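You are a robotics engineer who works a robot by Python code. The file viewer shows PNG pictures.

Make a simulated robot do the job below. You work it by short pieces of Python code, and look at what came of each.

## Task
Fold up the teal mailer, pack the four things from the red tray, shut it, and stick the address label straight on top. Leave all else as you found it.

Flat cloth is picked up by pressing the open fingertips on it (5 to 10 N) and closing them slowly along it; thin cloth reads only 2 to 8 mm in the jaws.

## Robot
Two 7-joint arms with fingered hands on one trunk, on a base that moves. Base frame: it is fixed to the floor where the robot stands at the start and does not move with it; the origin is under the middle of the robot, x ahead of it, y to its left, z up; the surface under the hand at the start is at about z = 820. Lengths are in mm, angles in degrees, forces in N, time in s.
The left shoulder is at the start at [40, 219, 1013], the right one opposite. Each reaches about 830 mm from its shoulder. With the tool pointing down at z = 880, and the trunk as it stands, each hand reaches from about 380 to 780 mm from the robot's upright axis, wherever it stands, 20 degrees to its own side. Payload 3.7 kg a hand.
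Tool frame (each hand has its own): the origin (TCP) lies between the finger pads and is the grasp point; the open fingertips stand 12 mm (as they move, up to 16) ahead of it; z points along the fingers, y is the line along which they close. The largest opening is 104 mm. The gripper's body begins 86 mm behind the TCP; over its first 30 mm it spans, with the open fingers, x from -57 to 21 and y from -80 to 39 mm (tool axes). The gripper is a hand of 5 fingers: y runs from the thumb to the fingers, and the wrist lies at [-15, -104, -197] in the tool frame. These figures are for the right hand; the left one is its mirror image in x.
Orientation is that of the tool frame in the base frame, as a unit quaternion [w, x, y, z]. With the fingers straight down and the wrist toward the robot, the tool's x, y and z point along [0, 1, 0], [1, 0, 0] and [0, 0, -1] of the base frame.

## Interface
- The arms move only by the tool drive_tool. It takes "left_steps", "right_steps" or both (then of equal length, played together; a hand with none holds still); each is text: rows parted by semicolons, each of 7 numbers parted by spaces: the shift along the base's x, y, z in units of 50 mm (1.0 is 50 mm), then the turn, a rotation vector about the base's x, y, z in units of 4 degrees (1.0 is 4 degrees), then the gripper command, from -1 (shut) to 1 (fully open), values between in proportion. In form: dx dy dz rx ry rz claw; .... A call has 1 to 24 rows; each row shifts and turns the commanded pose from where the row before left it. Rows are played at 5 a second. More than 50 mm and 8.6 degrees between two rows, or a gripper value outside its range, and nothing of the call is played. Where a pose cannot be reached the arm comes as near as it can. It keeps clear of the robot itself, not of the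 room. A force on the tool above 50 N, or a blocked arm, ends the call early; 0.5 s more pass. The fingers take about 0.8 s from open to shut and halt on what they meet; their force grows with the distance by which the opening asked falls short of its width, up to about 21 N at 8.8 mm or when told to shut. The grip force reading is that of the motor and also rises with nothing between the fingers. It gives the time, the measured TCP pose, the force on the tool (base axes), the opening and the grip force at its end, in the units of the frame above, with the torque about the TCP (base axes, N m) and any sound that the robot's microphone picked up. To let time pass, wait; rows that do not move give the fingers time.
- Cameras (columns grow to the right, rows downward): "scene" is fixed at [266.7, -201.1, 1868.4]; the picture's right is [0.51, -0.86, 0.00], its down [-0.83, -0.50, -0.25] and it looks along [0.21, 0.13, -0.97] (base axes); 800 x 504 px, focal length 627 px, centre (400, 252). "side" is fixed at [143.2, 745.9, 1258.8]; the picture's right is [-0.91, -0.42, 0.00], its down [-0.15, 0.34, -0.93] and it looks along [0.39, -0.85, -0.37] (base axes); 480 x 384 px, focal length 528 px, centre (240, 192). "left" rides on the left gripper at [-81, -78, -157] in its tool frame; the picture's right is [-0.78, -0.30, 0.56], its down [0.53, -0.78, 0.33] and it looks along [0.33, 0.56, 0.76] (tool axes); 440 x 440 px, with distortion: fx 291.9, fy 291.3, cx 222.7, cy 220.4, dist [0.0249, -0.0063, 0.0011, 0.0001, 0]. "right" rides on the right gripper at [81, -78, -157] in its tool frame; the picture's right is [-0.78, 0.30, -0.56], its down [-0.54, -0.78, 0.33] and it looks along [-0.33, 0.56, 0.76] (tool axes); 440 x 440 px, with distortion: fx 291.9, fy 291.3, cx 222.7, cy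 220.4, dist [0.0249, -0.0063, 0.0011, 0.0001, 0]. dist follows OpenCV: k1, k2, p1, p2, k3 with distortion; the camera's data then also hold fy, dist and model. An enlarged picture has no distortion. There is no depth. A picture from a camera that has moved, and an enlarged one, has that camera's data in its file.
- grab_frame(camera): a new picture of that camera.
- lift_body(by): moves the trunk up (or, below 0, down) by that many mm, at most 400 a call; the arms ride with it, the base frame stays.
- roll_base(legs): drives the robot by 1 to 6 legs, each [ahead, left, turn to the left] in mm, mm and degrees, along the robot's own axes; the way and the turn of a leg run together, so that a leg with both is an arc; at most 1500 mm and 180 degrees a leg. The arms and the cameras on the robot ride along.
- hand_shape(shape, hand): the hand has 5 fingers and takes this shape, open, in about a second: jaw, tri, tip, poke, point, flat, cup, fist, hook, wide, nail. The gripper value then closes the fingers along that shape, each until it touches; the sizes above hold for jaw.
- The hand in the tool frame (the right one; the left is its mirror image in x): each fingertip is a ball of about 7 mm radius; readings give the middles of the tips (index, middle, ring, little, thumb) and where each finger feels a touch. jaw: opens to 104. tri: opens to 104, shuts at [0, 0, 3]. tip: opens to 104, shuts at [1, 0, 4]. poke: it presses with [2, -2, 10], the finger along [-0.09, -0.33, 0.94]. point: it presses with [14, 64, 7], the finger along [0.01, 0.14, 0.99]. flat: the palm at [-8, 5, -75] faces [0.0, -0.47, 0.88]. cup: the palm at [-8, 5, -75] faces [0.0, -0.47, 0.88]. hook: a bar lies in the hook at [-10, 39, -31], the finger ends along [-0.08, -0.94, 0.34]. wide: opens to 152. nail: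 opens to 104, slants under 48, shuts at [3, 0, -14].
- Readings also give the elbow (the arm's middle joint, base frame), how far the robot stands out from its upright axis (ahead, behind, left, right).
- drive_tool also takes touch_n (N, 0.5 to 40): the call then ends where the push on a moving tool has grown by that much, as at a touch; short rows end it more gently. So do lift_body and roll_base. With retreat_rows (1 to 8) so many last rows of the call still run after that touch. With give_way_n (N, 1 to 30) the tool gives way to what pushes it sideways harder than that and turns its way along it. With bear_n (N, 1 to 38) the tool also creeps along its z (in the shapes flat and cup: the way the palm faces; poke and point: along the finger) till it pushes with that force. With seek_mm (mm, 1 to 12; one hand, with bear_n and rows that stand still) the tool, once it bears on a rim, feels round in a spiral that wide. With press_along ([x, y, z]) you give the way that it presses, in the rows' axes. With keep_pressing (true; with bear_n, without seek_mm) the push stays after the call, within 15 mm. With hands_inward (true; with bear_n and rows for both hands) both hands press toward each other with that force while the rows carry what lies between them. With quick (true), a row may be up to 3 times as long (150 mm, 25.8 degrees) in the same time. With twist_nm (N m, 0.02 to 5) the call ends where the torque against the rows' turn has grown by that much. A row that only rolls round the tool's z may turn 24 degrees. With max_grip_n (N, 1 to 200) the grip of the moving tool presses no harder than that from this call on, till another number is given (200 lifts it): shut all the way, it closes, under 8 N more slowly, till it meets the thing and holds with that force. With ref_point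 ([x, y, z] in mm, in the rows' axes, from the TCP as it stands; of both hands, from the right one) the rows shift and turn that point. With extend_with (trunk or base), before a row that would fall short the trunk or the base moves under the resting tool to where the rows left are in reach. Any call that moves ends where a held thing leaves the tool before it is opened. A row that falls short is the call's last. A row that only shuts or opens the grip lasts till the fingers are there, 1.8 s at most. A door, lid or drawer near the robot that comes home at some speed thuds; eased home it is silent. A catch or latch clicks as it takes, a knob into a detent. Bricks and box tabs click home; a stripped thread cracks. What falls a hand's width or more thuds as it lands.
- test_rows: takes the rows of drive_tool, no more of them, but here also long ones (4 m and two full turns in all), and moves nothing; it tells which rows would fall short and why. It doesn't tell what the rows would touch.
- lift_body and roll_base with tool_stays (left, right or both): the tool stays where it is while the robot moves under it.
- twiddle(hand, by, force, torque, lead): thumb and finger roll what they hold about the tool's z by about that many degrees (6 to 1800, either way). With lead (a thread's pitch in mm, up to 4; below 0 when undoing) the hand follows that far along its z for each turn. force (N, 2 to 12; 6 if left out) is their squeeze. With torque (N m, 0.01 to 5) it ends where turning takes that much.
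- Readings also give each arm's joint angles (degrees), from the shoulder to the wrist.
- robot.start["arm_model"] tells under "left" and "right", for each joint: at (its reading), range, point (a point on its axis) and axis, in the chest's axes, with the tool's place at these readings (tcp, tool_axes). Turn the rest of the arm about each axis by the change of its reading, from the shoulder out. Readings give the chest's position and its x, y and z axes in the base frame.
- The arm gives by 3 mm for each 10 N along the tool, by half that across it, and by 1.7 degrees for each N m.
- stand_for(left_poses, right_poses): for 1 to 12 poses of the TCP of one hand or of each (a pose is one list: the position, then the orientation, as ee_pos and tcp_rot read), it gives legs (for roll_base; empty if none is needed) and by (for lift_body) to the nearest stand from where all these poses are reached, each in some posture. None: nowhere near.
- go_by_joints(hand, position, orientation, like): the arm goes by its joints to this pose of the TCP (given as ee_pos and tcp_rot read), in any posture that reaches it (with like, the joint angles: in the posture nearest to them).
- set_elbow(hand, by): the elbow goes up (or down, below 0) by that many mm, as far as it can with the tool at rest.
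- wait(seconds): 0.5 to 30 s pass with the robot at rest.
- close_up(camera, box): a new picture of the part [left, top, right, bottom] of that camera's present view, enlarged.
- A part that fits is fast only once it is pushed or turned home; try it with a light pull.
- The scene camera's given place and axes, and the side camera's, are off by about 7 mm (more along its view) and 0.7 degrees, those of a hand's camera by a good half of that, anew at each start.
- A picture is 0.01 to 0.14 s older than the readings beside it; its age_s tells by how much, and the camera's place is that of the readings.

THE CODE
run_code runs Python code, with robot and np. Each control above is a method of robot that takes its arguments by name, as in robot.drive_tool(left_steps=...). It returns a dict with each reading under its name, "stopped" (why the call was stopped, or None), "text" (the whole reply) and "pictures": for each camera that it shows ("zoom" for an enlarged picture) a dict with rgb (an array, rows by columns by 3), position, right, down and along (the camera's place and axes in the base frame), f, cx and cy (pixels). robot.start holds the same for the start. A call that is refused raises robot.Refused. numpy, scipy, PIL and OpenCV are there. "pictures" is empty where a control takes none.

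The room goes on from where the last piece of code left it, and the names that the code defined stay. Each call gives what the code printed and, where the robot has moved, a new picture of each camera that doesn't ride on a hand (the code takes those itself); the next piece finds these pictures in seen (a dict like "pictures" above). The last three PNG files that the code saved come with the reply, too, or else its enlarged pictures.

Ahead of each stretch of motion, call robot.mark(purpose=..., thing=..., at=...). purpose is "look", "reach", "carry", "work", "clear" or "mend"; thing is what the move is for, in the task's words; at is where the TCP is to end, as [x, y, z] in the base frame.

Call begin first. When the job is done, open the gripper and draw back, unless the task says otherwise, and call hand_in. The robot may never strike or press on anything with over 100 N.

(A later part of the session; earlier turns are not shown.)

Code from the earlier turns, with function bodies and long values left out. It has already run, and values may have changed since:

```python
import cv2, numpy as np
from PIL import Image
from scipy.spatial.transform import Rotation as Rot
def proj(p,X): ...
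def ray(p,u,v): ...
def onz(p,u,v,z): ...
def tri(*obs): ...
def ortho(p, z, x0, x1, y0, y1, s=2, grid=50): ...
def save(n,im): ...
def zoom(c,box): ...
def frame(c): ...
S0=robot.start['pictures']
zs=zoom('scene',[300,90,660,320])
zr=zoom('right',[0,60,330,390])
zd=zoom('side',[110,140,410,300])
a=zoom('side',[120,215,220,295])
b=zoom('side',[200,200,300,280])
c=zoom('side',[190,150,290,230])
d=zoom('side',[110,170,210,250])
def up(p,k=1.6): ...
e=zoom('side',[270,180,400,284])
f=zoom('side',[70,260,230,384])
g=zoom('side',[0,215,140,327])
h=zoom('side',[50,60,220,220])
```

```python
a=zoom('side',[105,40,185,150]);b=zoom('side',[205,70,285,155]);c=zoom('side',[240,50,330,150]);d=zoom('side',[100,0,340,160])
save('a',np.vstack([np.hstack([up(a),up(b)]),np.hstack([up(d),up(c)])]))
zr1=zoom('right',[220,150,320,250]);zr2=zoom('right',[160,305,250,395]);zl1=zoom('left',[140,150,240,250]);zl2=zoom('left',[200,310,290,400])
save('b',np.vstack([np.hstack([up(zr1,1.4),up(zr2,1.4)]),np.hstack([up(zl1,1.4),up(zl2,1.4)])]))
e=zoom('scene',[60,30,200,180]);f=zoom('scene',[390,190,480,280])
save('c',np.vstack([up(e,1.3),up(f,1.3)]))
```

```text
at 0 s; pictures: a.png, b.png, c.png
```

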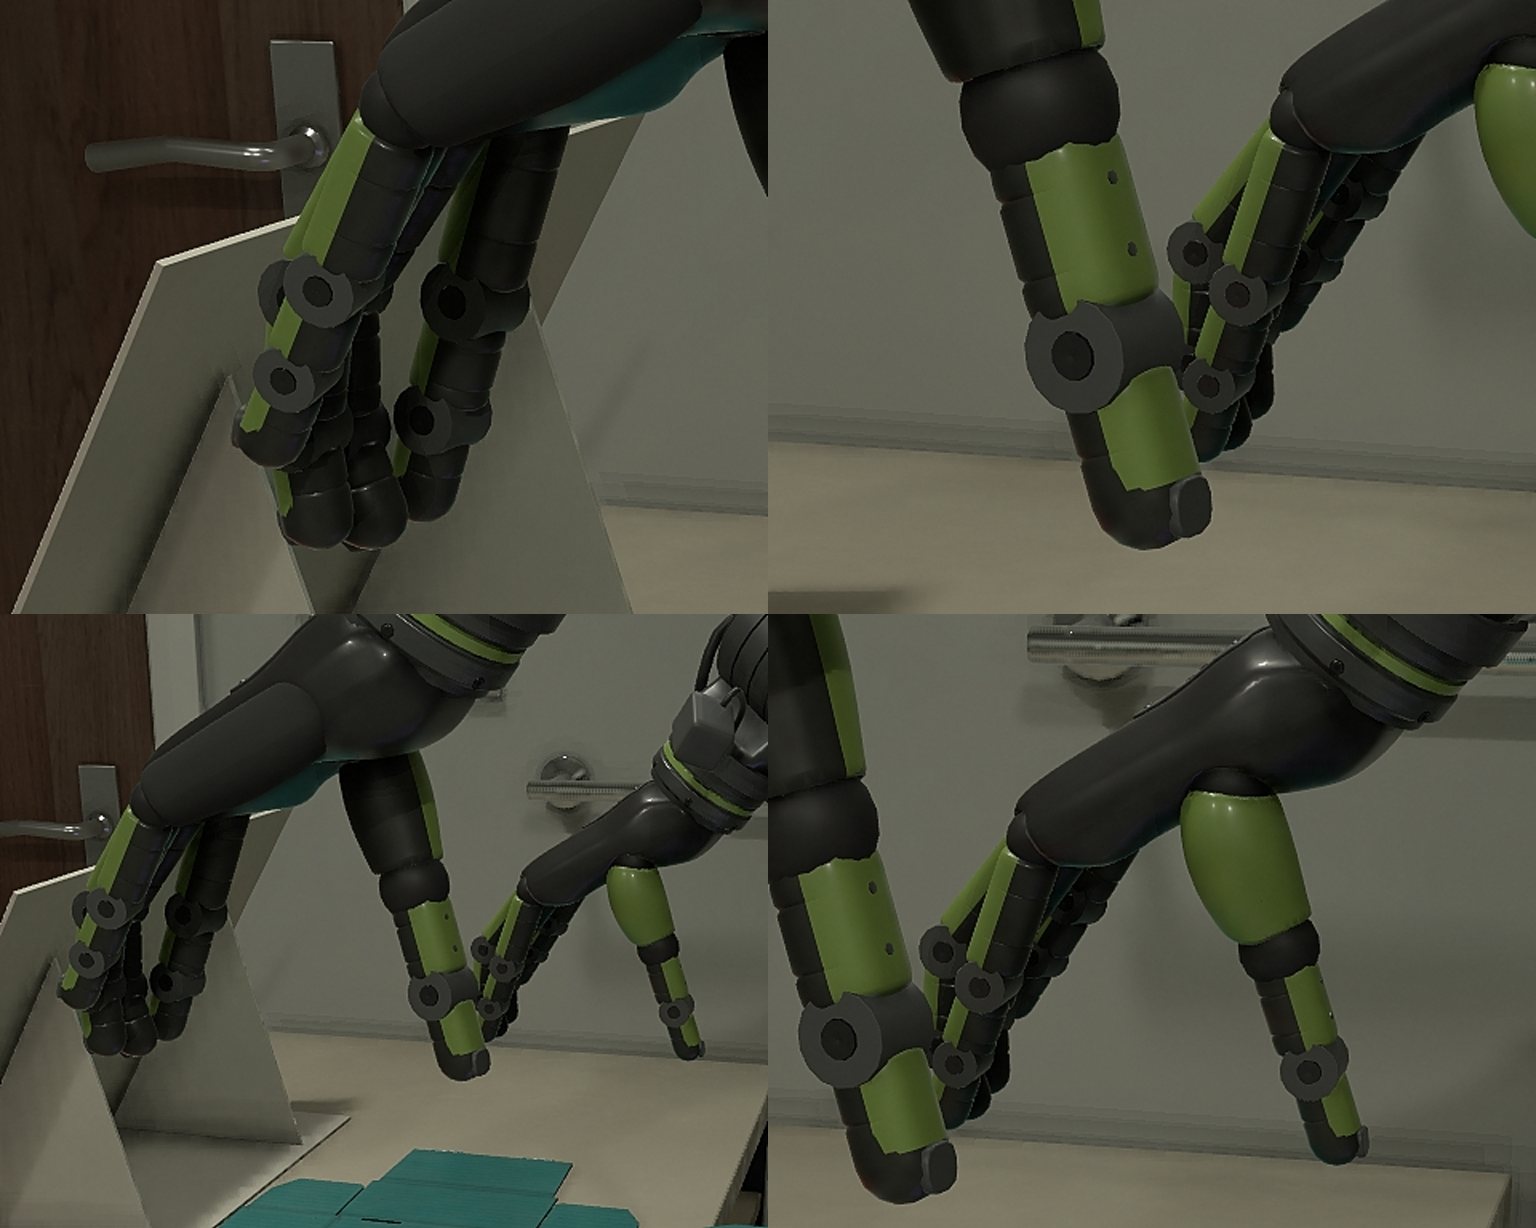

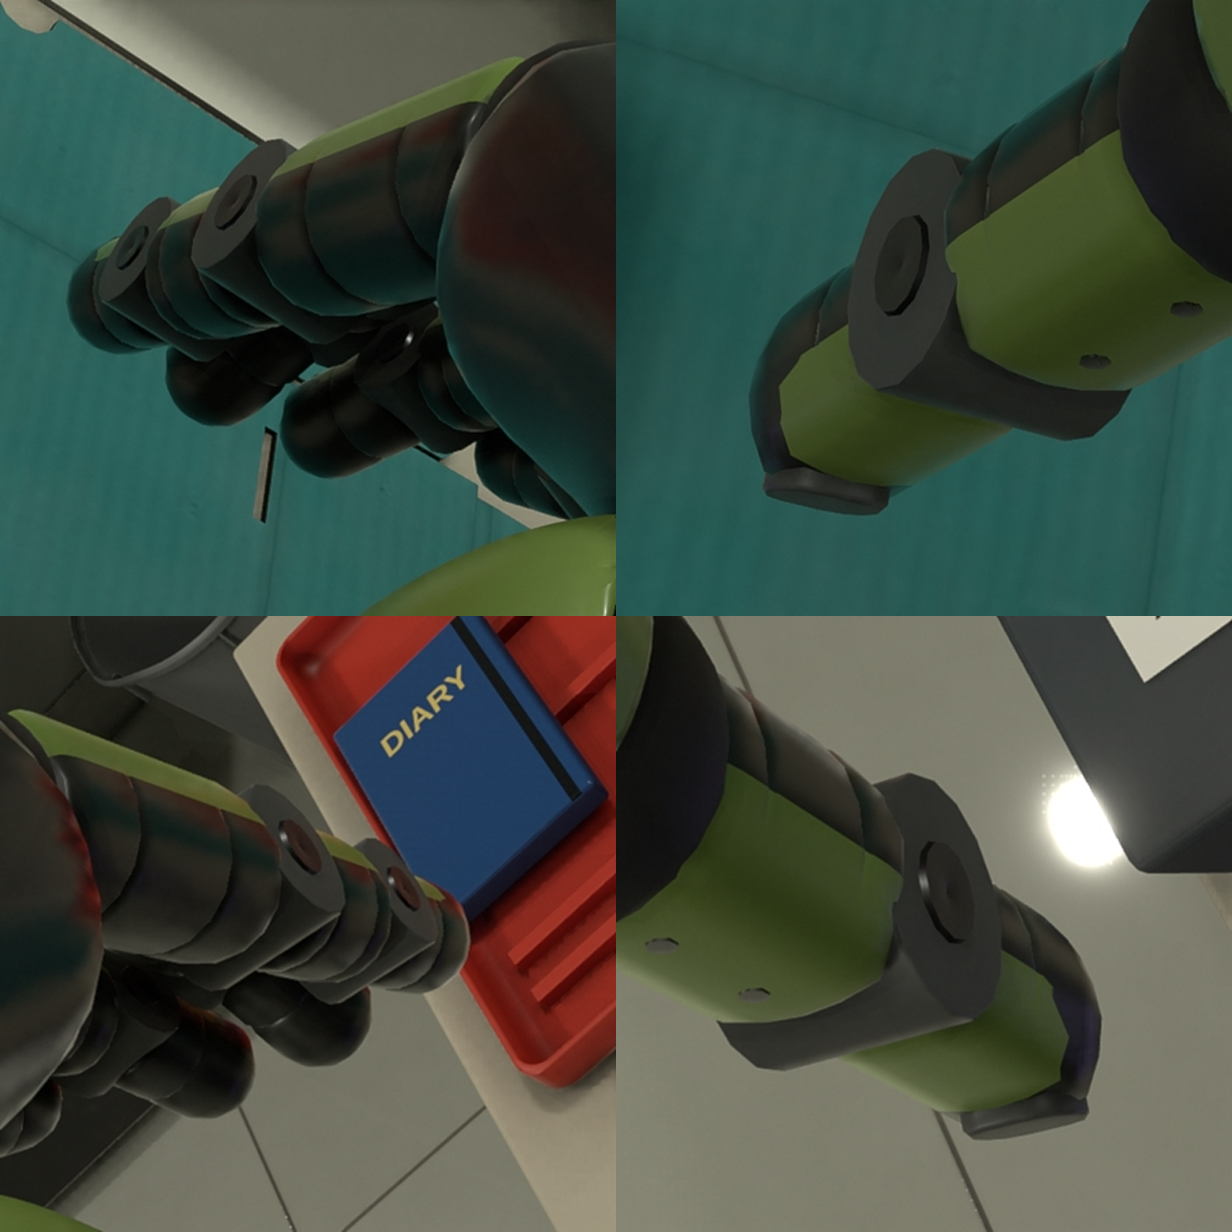

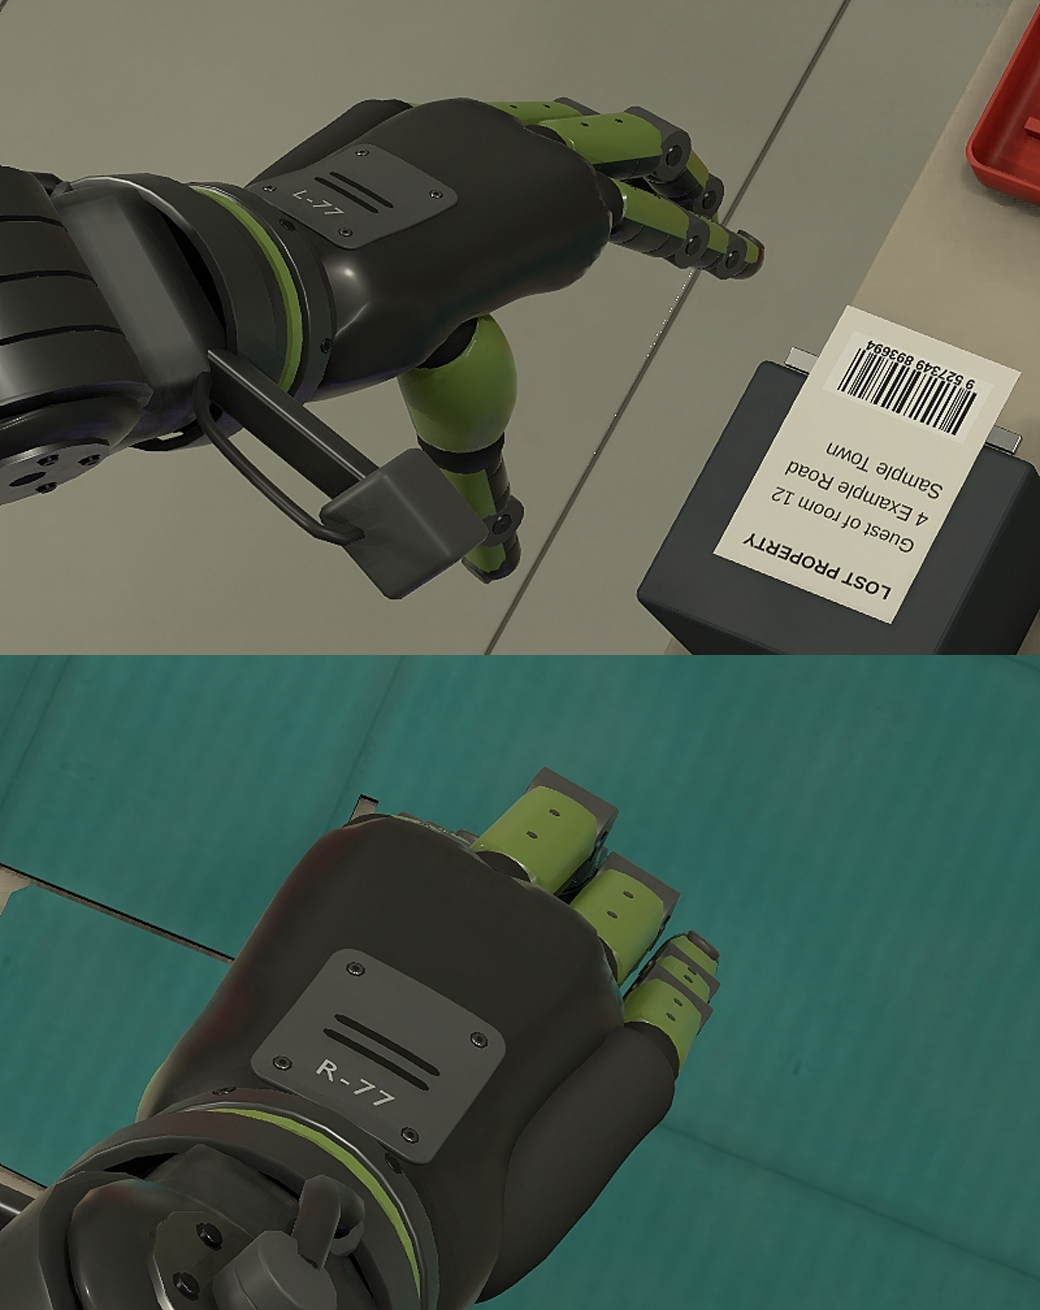

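```python
def Rq(q): return Rot.from_quat([q[1],q[2],q[3],q[0]]).as_matrix()
def tips(st,h): return np.array(st[h+'_ee_pos'])+np.array(st[h+'_fingertips'])@Rq(st[h+'_tcp_rot']).T
st=robot.start
def ov(p,pts,k=1.6,r=7):
    im=up(p,k).copy()
    for X in pts:
        uv=proj(p,X)[0];dd=(X-p['position'])@p['along']
        cv2.circle(im,(int(round(uv[0]*k)),int(round(uv[1]*k))),int(round(r*p['f']/dd*k)),(255,0,0),1)
    return im
TL,TR=tips(st,'left'),tips(st,'right')
for nm,p,P,k in(('a',a,TL,1.6),('b',b,TL,1.6),('c',c,TR,1.6),('zr1',zr1,TR,1.4),('zr2',zr2,TR,1.4),('zl1',zl1,TL,1.4),('zl2',zl2,TL,1.4),('e',e,TL,1.3)):
    print(nm,(proj(p,P)*k).round(0).tolist())
zl=zoom('left',[220,0,440,320])
save('a',np.vstack([np.hstack([ov(a,TL),ov(b,TL)]),np.hstack([ov(c,TR),ov(e,TL,1.3)[:614,:768]])]))
save('b',np.vstack([np.hstack([ov(zr1,TR,1.4),ov(zr2,TR,1.4)]),np.hstack([ov(zl1,TL,1.4),ov(zl2,TL,1.4)])]))
save('c',ortho(zl,822,430,850,-200,250,2))
```

```text
a [[433.0, 461.0], [379.0, 491.0], [321.0, 490.0], [282.0, 408.0], [949.0, 534.0]]
b [[-276.0, 380.0], [-345.0, 419.0], [-421.0, 417.0], [-471.0, 312.0], [392.0, 474.0]]
c [[188.0, 474.0], [206.0, 463.0], [226.0, 438.0], [253.0, 367.0], [574.0, 511.0]]
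zr1 [[86.0, 330.0], [191.0, 400.0], [305.0, 456.0], [494.0, 487.0], [-223.0, 1344.0]]
zr2 [[506.0, -692.0], [622.0, -614.0], [750.0, -552.0], [960.0, -517.0], [160.0, 439.0]]
zl1 [[428.0, 336.0], [330.0, 414.0], [209.0, 465.0], [23.0, 498.0], [733.0, 1365.0]]
zl2 [[65.0, -719.0], [-44.0, -632.0], [-179.0, -576.0], [-386.0, -539.0], [406.0, 428.0]]
e [[760.0, 272.0], [717.0, 246.0], [670.0, 209.0], [601.0, 162.0], [511.0, 569.0]]
at 0 s; pictures: a.png, b.png, c.png
```

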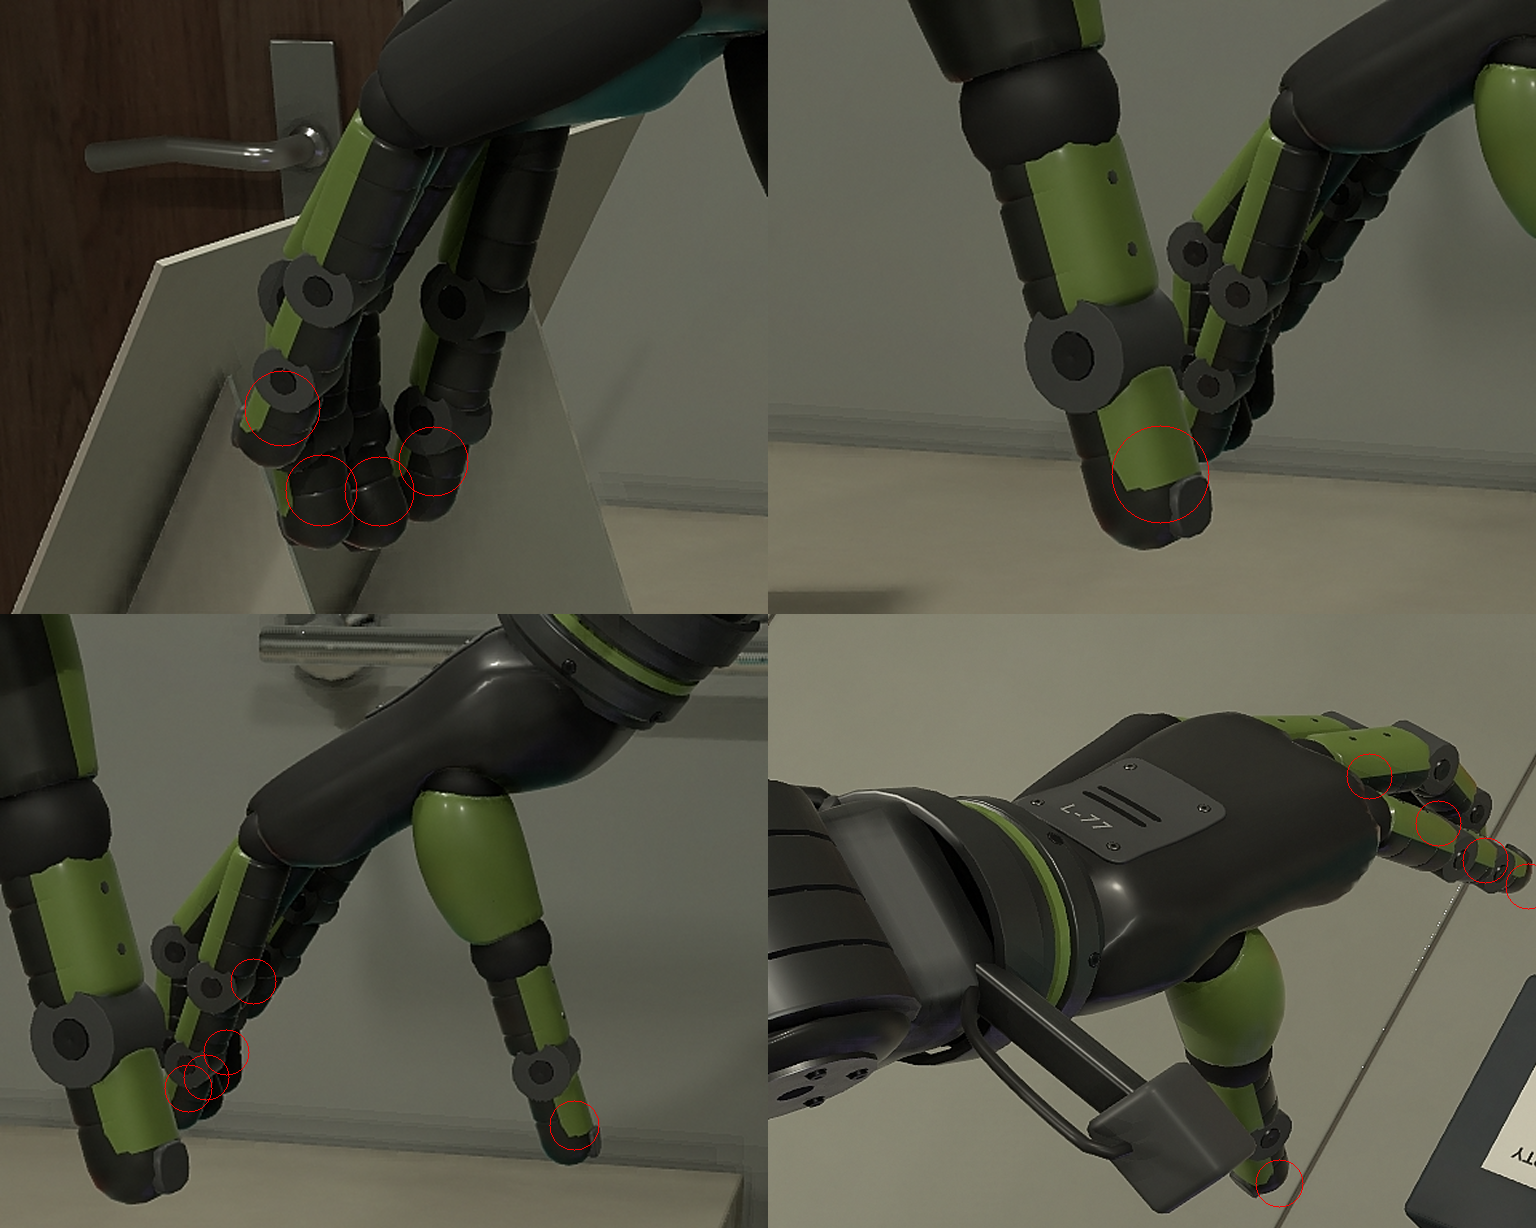

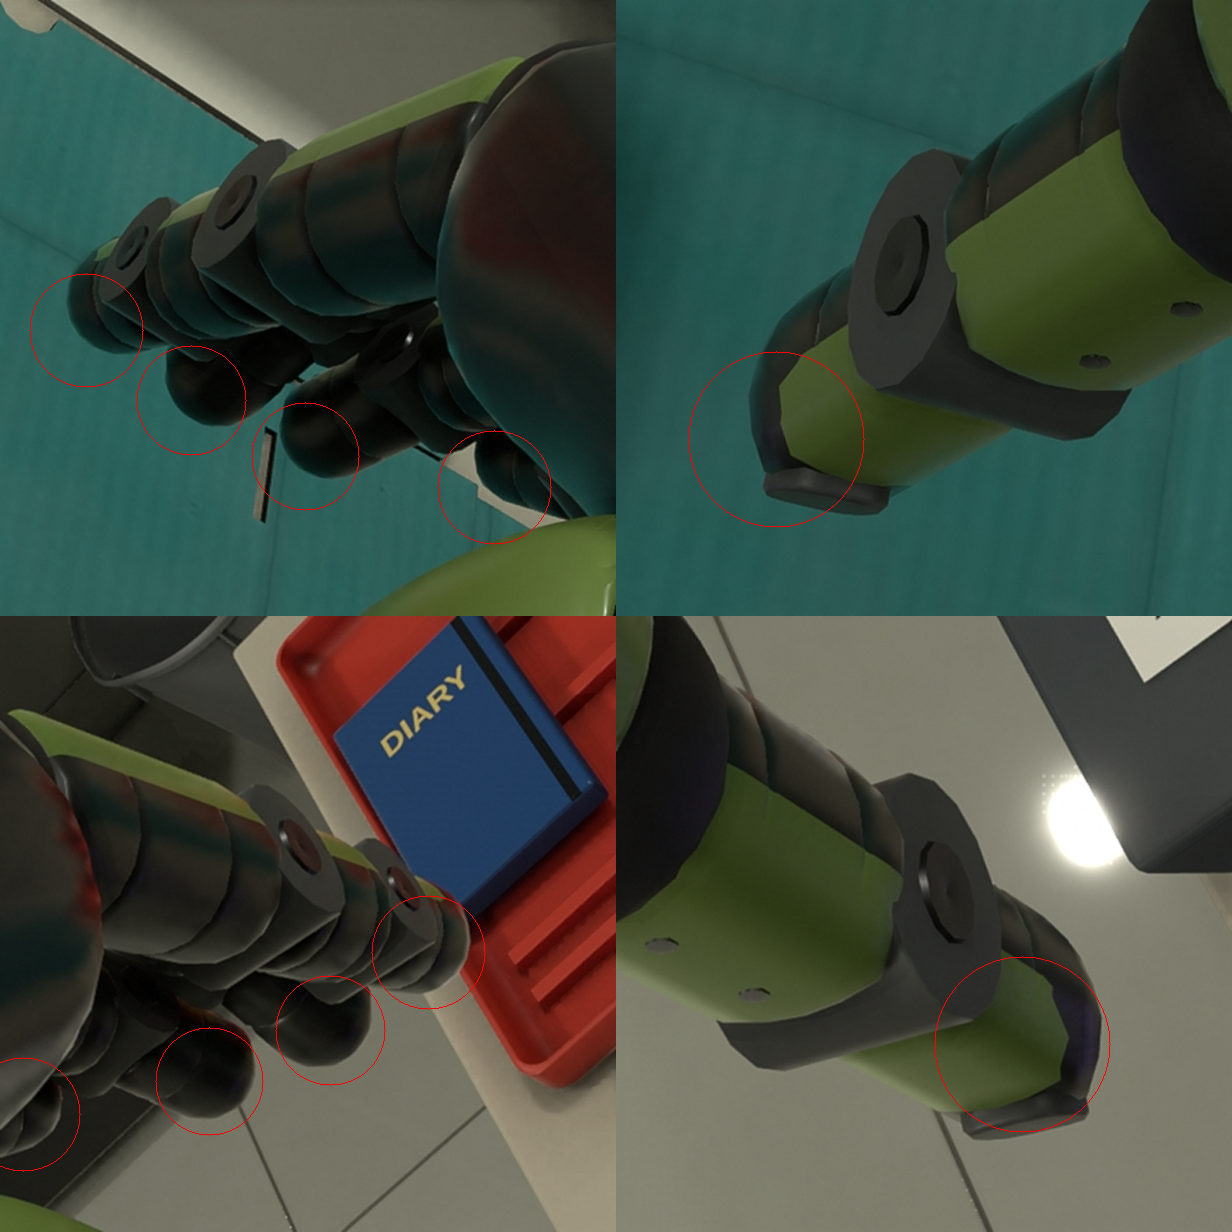

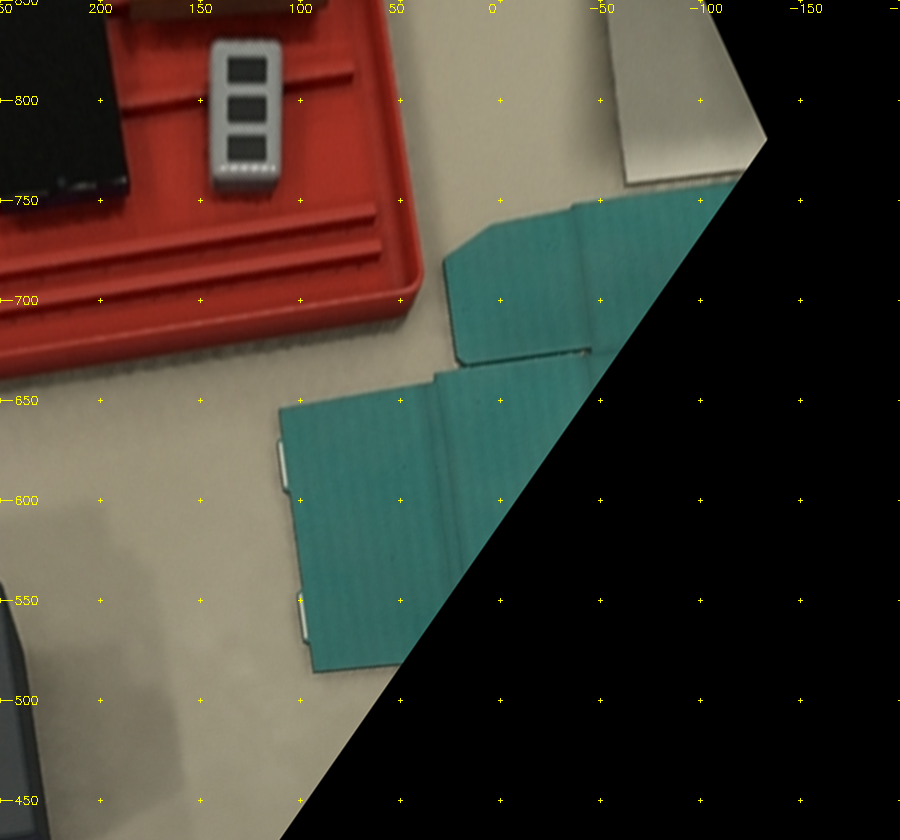

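```python
from scipy.optimize import least_squares
zlab=zoom('side',[70,260,230,384])
OBS=[] # cam, pic, u, v, point(name or xyz), sigma(mm)
def addo(cam,pic,x1,y1,s,d):
    for k,(c_,r_) in d.items():
        uv=proj(pic,[x1-r_/s,y1-c_/s,822])[0];OBS.append((cam,pic,uv[0],uv[1],k,0.7))
addo('scene',zs,850,150,2,dict(A=(51,420),B=(87,678),C=(375,431),D=(793,372),E=(815,521),F=(338,218),G=(204,384),H=(244,670),I=(1102,274),J=(1138,533),K=(283,777),L=(212,272)))
addo('right',zr,850,150,2,dict(A=(85,415),C=(413,424),D=(838,362),F=(375,210),G=(239,379),H=(280,668),K=(320,776),L=(248,264)))
addo('side',zd,850,150,1.6,dict(A=(50,352),B=(79,554),C=(308,360),D=(642,316),E=(660,434),G=(170,325),H=(204,549),I=(885,241),J=(917,442),K=(235,634)))
addo('left',zl,850,250,2,dict(A=(279,409),B=(313,672),F=(572,206),G=(435,373),L=(444,261)))
def addp(cam,pic,k,lst,sg=0.8):
    for (u,v),X in lst: OBS.append((cam,pic,u/k,v/k,X,sg))
addp('side',a,1.6,[((428,489),TL[0]),((374,516),TL[1]),((317,512),TL[2]),((274,431),TL[3])],1.2)
addp('side',b,1.6,[((368,499),TL[4])]);addp('side',c,1.6,[((567,525),TR[4]),((180,491),TR[0])])
addp('scene',e,1.3,[((742,258),TL[0]),((495,557),TL[4])])
addp('right',zr1,1.4,[((120,300),TR[0]),((216,376),TR[1]),((331,428),TR[2])]);addp('right',zr2,1.4,[((222,405),TR[4])])
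addp('left',zl1,1.4,[((417,324),TL[0]),((320,399),TL[1]),((204,452),TL[2])]);addp('left',zl2,1.4,[((397,414),TL[4])])
addp('scene',e,1.3,[((848,306),'l1'),((1020,372),'l2'),((892,623),'l3'),((713,554),'l4')],.6)
addp('side',zlab,1.6,[((54,279),'l1'),((206,126),'l2'),((590,183),'l3'),((475,351),'l4')],.6)
addp('left',S0['left'],2,[((480.5,505.5),'l1'),((552.5,444.5),'l2'),((648.5,569.5),'l3'),((554.5,637.5),'l4')],.9)
CAMS=['scene','side','left','right'];COR={c_:np.zeros(6) for c_ in CAMS}
def fix(p,cam,cor=None):
    cor=COR[cam] if cor is None else cor
    M=np.c_[p['right'],p['down'],p['along']];M2=M@Rot.from_rotvec(np.radians(cor[3:])).as_matrix()
    q=dict(p);q['position']=p['position']+M@cor[:3];q['right'],q['down'],q['along']=M2.T;return q
def bundle(zprior=(823,4)):
    names=sorted({o[4] for o in OBS if isinstance(o[4],str)})
    flat=[n for n in names if len(n)==1];free=[n for n in names if len(n)>1]
    x0=[np.concatenate([COR[c_] for c_ in CAMS]),[823]]
    for n in flat:
        o=[o for o in OBS if isinstance(o[4],str) and o[4]==n][0];x0.append(onz(o[1],o[2],o[3],823)[:2])
    for n in free: x0.append(tri(*[(o[1],o[2],o[3]) for o in OBS if isinstance(o[4],str) and o[4]==n])[0])
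    x0=np.concatenate(x0)
    def un(x):
        C={c_:x[6*i:6*i+6] for i,c_ in enumerate(CAMS)};P={};j=25
        for n in flat: P[n]=np.r_[x[j:j+2],x[24]];j+=2
        for n in free: P[n]=x[j:j+3];j+=3
        return C,P
    def res(x):
        C,P=un(x);r=[]
        for cam,pic,u,v,X,sg in OBS:
            X=P[X] if isinstance(X,str) else X;q=fix(pic,cam,C[cam]);dd=(X-q['position'])@q['along']
            r+=list((proj(q,X)[0]-[u,v])*dd/q['f']/sg)
        for c_ in CAMS:
            s_=1 if c_ in('scene','side') else .55
            r+=list(C[c_]/(np.array([5,5,9,.5,.5,.5])*s_))
        r.append((x[24]-zprior[0])/zprior[1]);return np.array(r)
    s=least_squares(res,x0,loss='soft_l1');C,P=un(s.x);COR.update(C)
    cov=np.linalg.inv(s.jac.T@s.jac)
    print('rms',np.sqrt(np.mean(s.fun**2)),'max',abs(s.fun).max(),'sd z,xy',np.sqrt(np.diag(cov))[24:29]);return P
P=bundle()
for k,v in COR.items(): print(k,np.round(v,2).tolist())
for k,v in P.items(): print(k,v)
```

```text
rms 0.5577907953485487 max 1.783543135727168 sd z,xy [1.4 1.4 1.  1.  1. ]
scene [0.75, 0.94, -16.05, -0.52, 0.56, 0.39]
side [3.52, -1.21, -4.63, 0.21, -0.19, 0.52]
left [-0.2, 0.19, -1.36, -0.38, 0.38, 0.18]
right [-3.53, 1.85, -1.99, -0.26, -0.12, 0.47]
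A [639.1 109.3 821.3]
B [508.8  92.5 821.3]
C [632.8 -54.3 821.3]
D [ 661.2 -266.2  821.3]
E [ 585.6 -276.7  821.3]
F [740.  -36.4 821.3]
G [656.6  32.  821.3]
H [512.1  13.1 821.3]
I [ 710.  -423.6  821.3]
J [ 579.5 -440.5  821.3]
K [457.9  -6.2 821.3]
L [713.2  27.3 821.3]
l1 [539.9 338.5 893.3]
l2 [550.1 264.2 894.2]
l3 [437.8 247.5 894.8]
l4 [426.6 322.9 894.7]
at 0 s; pictures: 028_zoom.png
```

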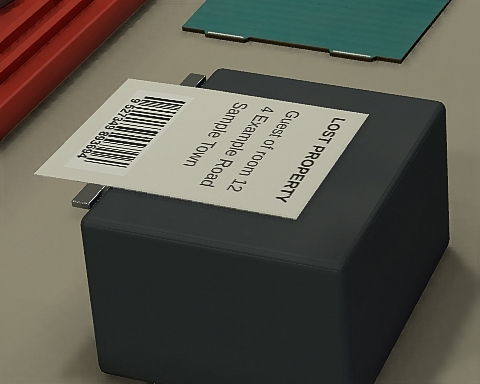

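```python
def Z(c,box): return fix(zoom(c,box),c)
def Fr(c): return fix(frame(c),c)
class BF:
    def __init__(s,x,y,z,a): s.o=np.array([x,y,z],float);s.a=a;s.R=Rot.from_euler('z',a,degrees=True).as_matrix()
    def w(s,p): return s.o+np.array(p,float)@s.R.T
    def l(s,X): return (np.array(X,float)-s.o)@s.R
B=BF(609.35,-165.6,818.3,7.58)   # z=table
def bortho(p,h,u0,u1,v0,v1,s=2,grid=50,F=None):
    F=F or B
    us=np.arange(u1,u0,-1/s);vs=np.arange(v1,v0,-1/s)
    U,V=np.meshgrid(us,vs,indexing='ij')
    uv=proj(p,F.w(np.c_[U.ravel(),V.ravel(),np.full(U.size,h)])).astype(np.float32)
    im=cv2.remap(np.ascontiguousarray(p['rgb']),uv[:,0].reshape(U.shape),uv[:,1].reshape(U.shape),cv2.INTER_CUBIC)
    if grid:
        for x in range(int(np.ceil(u0/grid)*grid),int(u1)+1,grid):
            r=int((u1-x)*s);cv2.putText(im,str(x),(2,r+4),0,.4,(255,255,0),1)
            for y in range(int(np.ceil(v0/grid)*grid),int(v1)+1,grid):
                cv2.drawMarker(im,(int((v1-y)*s),r),(255,255,0),cv2.MARKER_CROSS,5,1)
        for y in range(int(np.ceil(v0/grid)*grid),int(v1)+1,grid):
            cv2.putText(im,str(y),(int((v1-y)*s)-12,12),0,.4,(255,255,0),1)
    return im
z1=Z('scene',[310,110,520,260]);z2=Z('scene',[460,150,650,340]);z3=Z('scene',[300,100,660,440])
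save('a',bortho(z1,3,-100,200,-20,300,4,20))
save('b',bortho(z3,3,-400,250,-320,320,2,50))
save('c',bortho(Z('side',[200,170,410,290]),3,-400,-40,-200,200,3,20))
```

```text
at 0 s; pictures: a.png, b.png, c.png
```

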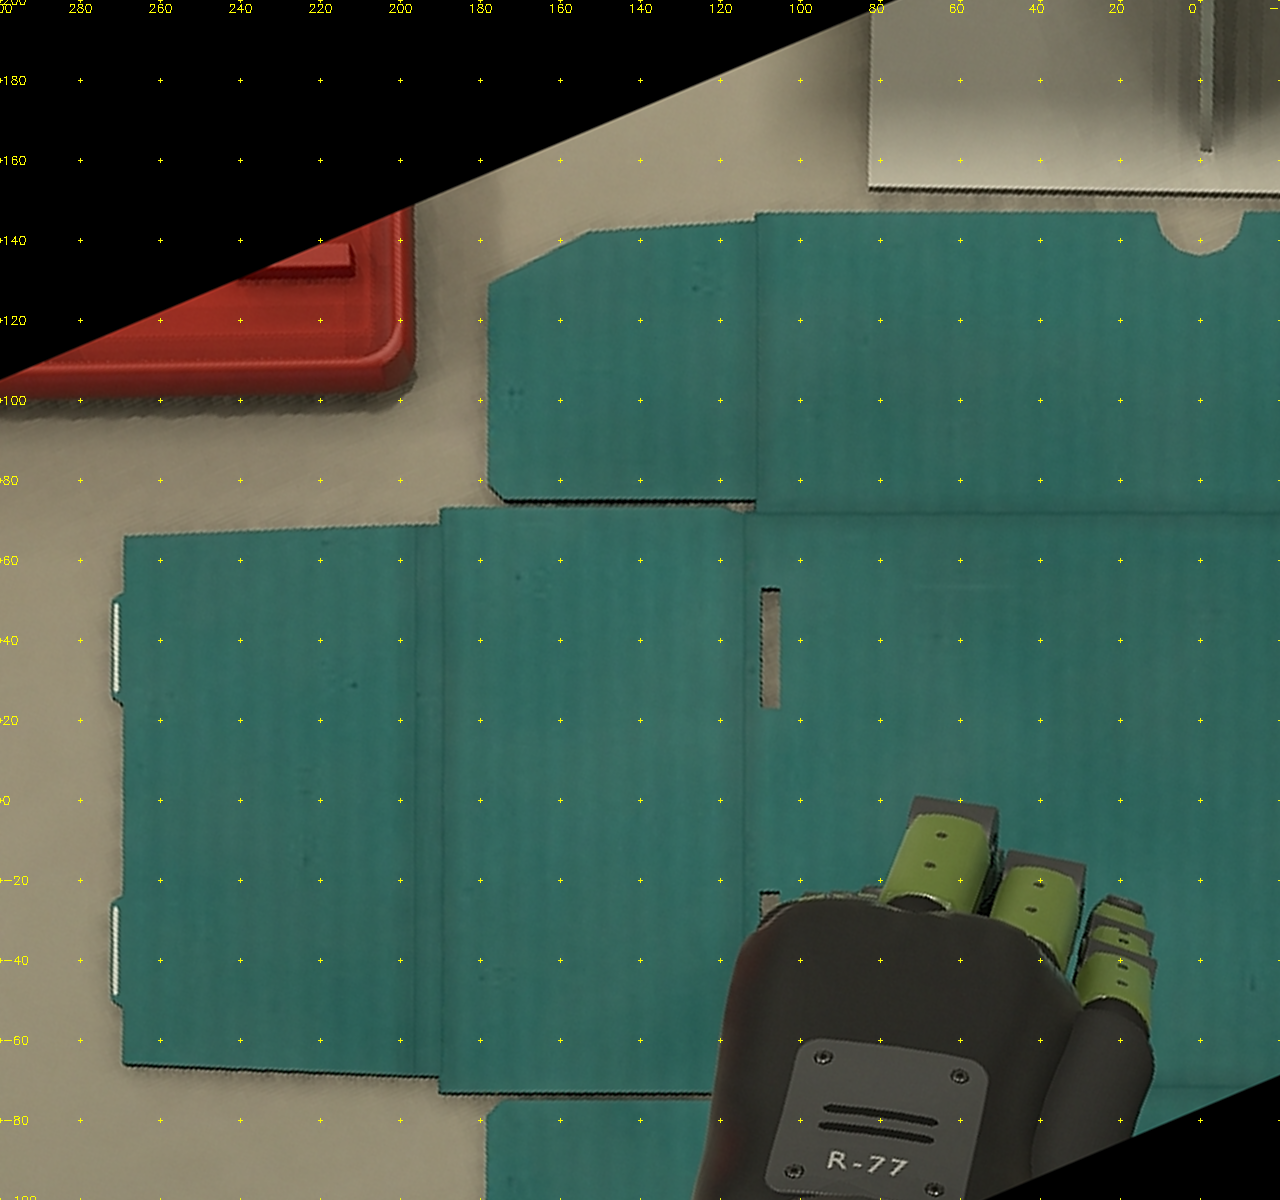

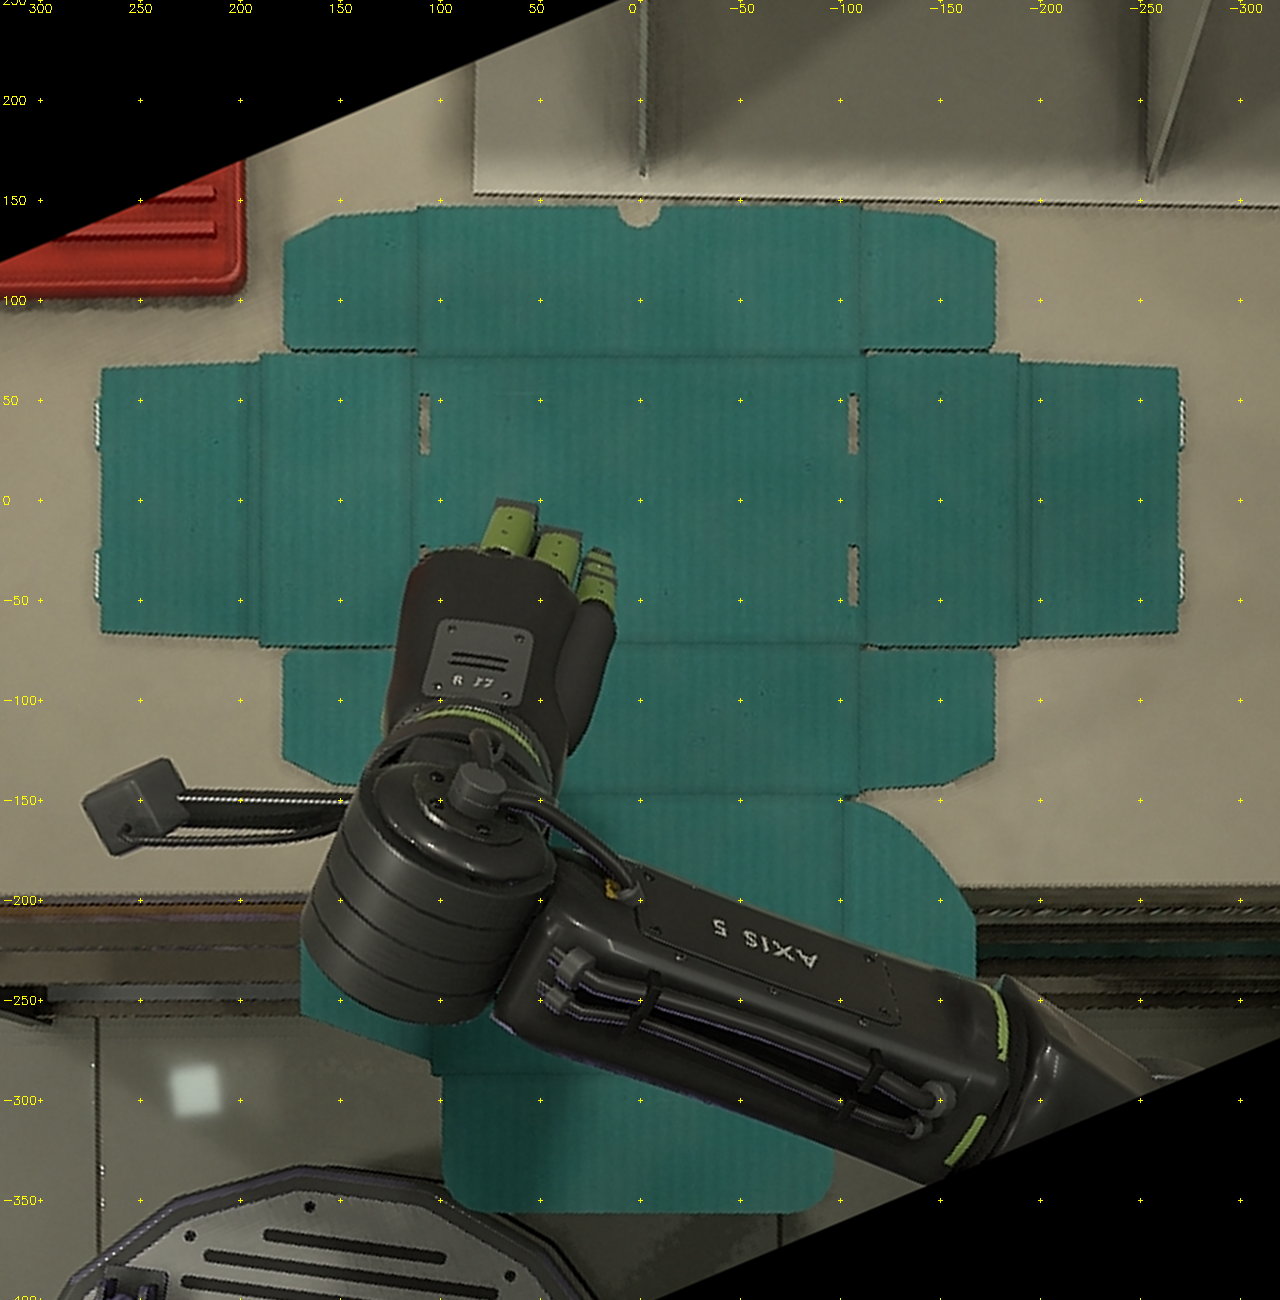

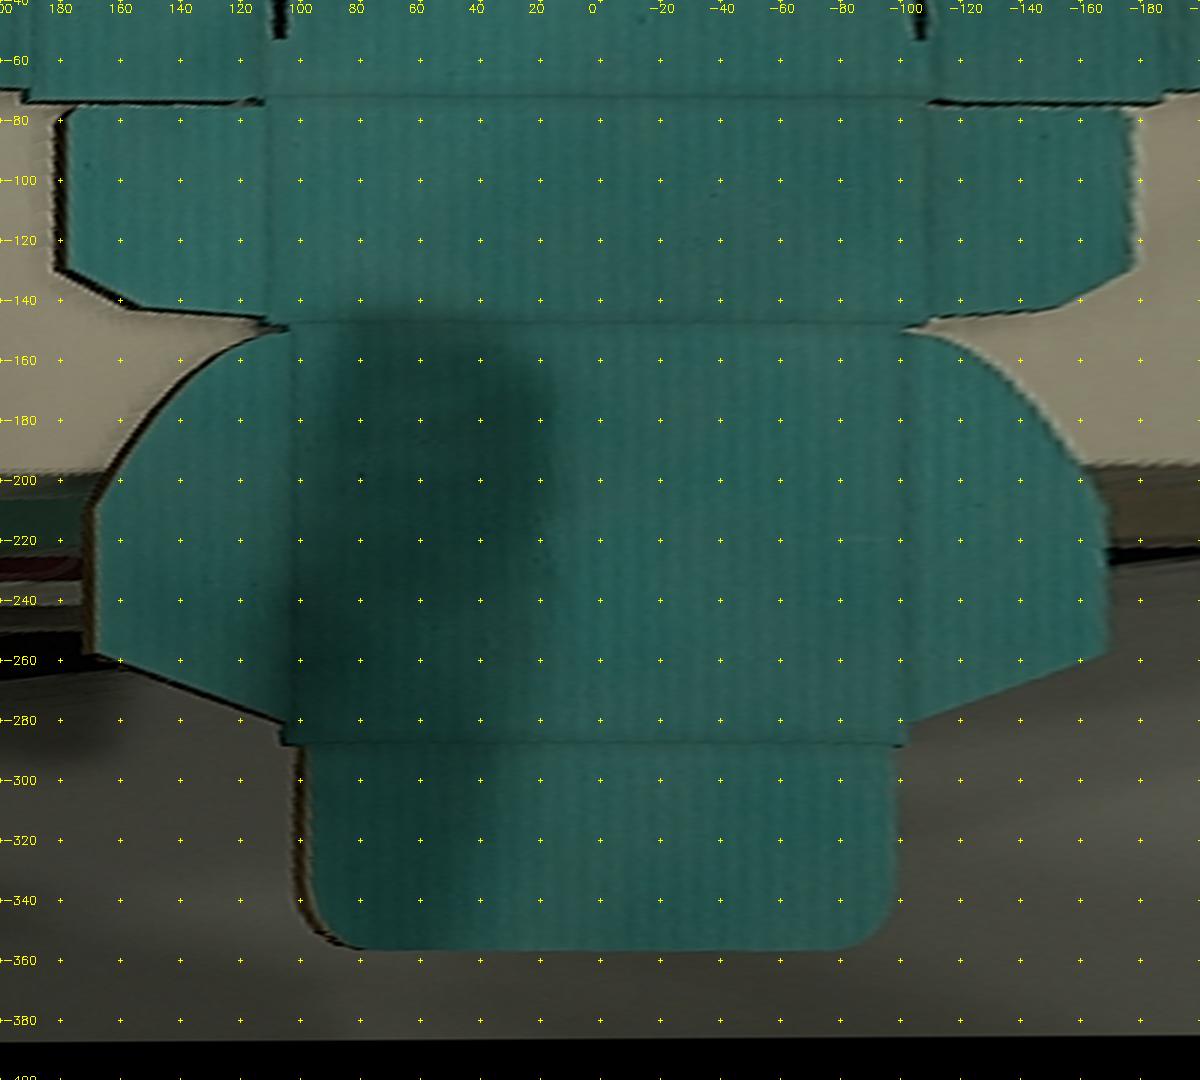

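```python
AM=robot.start['arm_model']
def fk(h,q):
    m=AM[h];R=np.eye(3);t=np.zeros(3);pts=[];axs=[]
    for i in range(7):
        p=np.array(m['point'][i]);a_=np.array(m['axis'][i]);a_=a_/np.linalg.norm(a_)
        pts.append(R@p+t);axs.append(R@a_)
        Ri=Rot.from_rotvec(a_*np.radians(q[i]-m['at'][i])).as_matrix()
        t=R@(p-Ri@p)+t;R=R@Ri
    return R@np.array(m['tcp'])+t,R@np.array(m['tool_axes']).T,np.array(pts),np.array(axs)
def ik(h,p,Rm,q0,chest,w=0.02):
    co,cR=chest;pl=cR.T@(np.array(p)-co);Rl=cR.T@Rm;rg=np.array(AM[h]['range'])
    def res(q):
        a_,b_,_,_=fk(h,q);return np.r_[a_-pl,200*Rot.from_matrix(b_@Rl.T).as_rotvec(),w*(q-q0)]
    s=least_squares(res,np.clip(q0,rg[:,0]+2.1,rg[:,1]-2.1),bounds=(rg[:,0]+2,rg[:,1]-2))
    return s.x,np.linalg.norm(s.fun[:6]),fk(h,s.x)[2]@cR.T+co
def ori(yaw,tilt=0,roll=0,F=None):
    # yaw: direction of tool y in the box frame (0=+u, 90=+v); tilt>0: fingers point more along +y (wrist goes lower/back); roll about tool y
    F=F or B
    R0=np.array([[0,1,0],[1,0,0],[0,0,-1]],float)
    return Rot.from_euler('z',F.a+yaw,degrees=True).as_matrix()@R0@Rot.from_euler('y',roll,degrees=True).as_matrix()@Rot.from_euler('x',-tilt,degrees=True).as_matrix()
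print(ori(0,30).round(2).tolist())
sc=fix(S0['scene'],'scene');sd=fix(S0['side'],'side')
print('stand top left',B.l(tri((sc,493,27),(sd,104.5,86))[0]),tri((sc,493,27),(sd,104.5,86))[1])
print('stand foot',B.l(onz(sc,519,46,818)),B.l(onz(sc,465,130,821)))
zz=Z('scene',[0,300,400,504]);save('a',up(zz,1.5))
zt=Z('scene',[220,0,450,140]);save('b',bortho(zt,25,80,380,160,580,3,20))
for z in(900,1000,1100): print(z,[onz(sc,u,v,z) for u,v in((205,478),(170,420),(250,440),(265,445))])
```

```text
[[-0.13, 0.86, 0.5], [0.99, 0.11, 0.07], [0.0, 0.5, -0.87]]
stand top left [194.3  83.3 267.9] [0.0, 0.0]
stand foot [358.   48.6  -0.3] [154.8  80.2   2.7]
900 [array([ 31.7, -13.8, 900. ]), array([ 73.6,  79. , 900. ]), array([110.3, -41.3, 900. ]), array([115.7, -64.7, 900. ])]
1000 [array([  55.2,  -33.2, 1000. ]), array([  92.8,   50.2, 1000. ]), array([ 125.8,  -57.9, 1000. ]), array([ 130.6,  -78.9, 1000. ])]
1100 [array([  78.7,  -52.5, 1100. ]), array([ 112.1,   21.4, 1100. ]), array([ 141.4,  -74.4, 1100. ]), array([ 145.6,  -93.1, 1100. ])]
at 0 s; pictures: a.png, b.png
```

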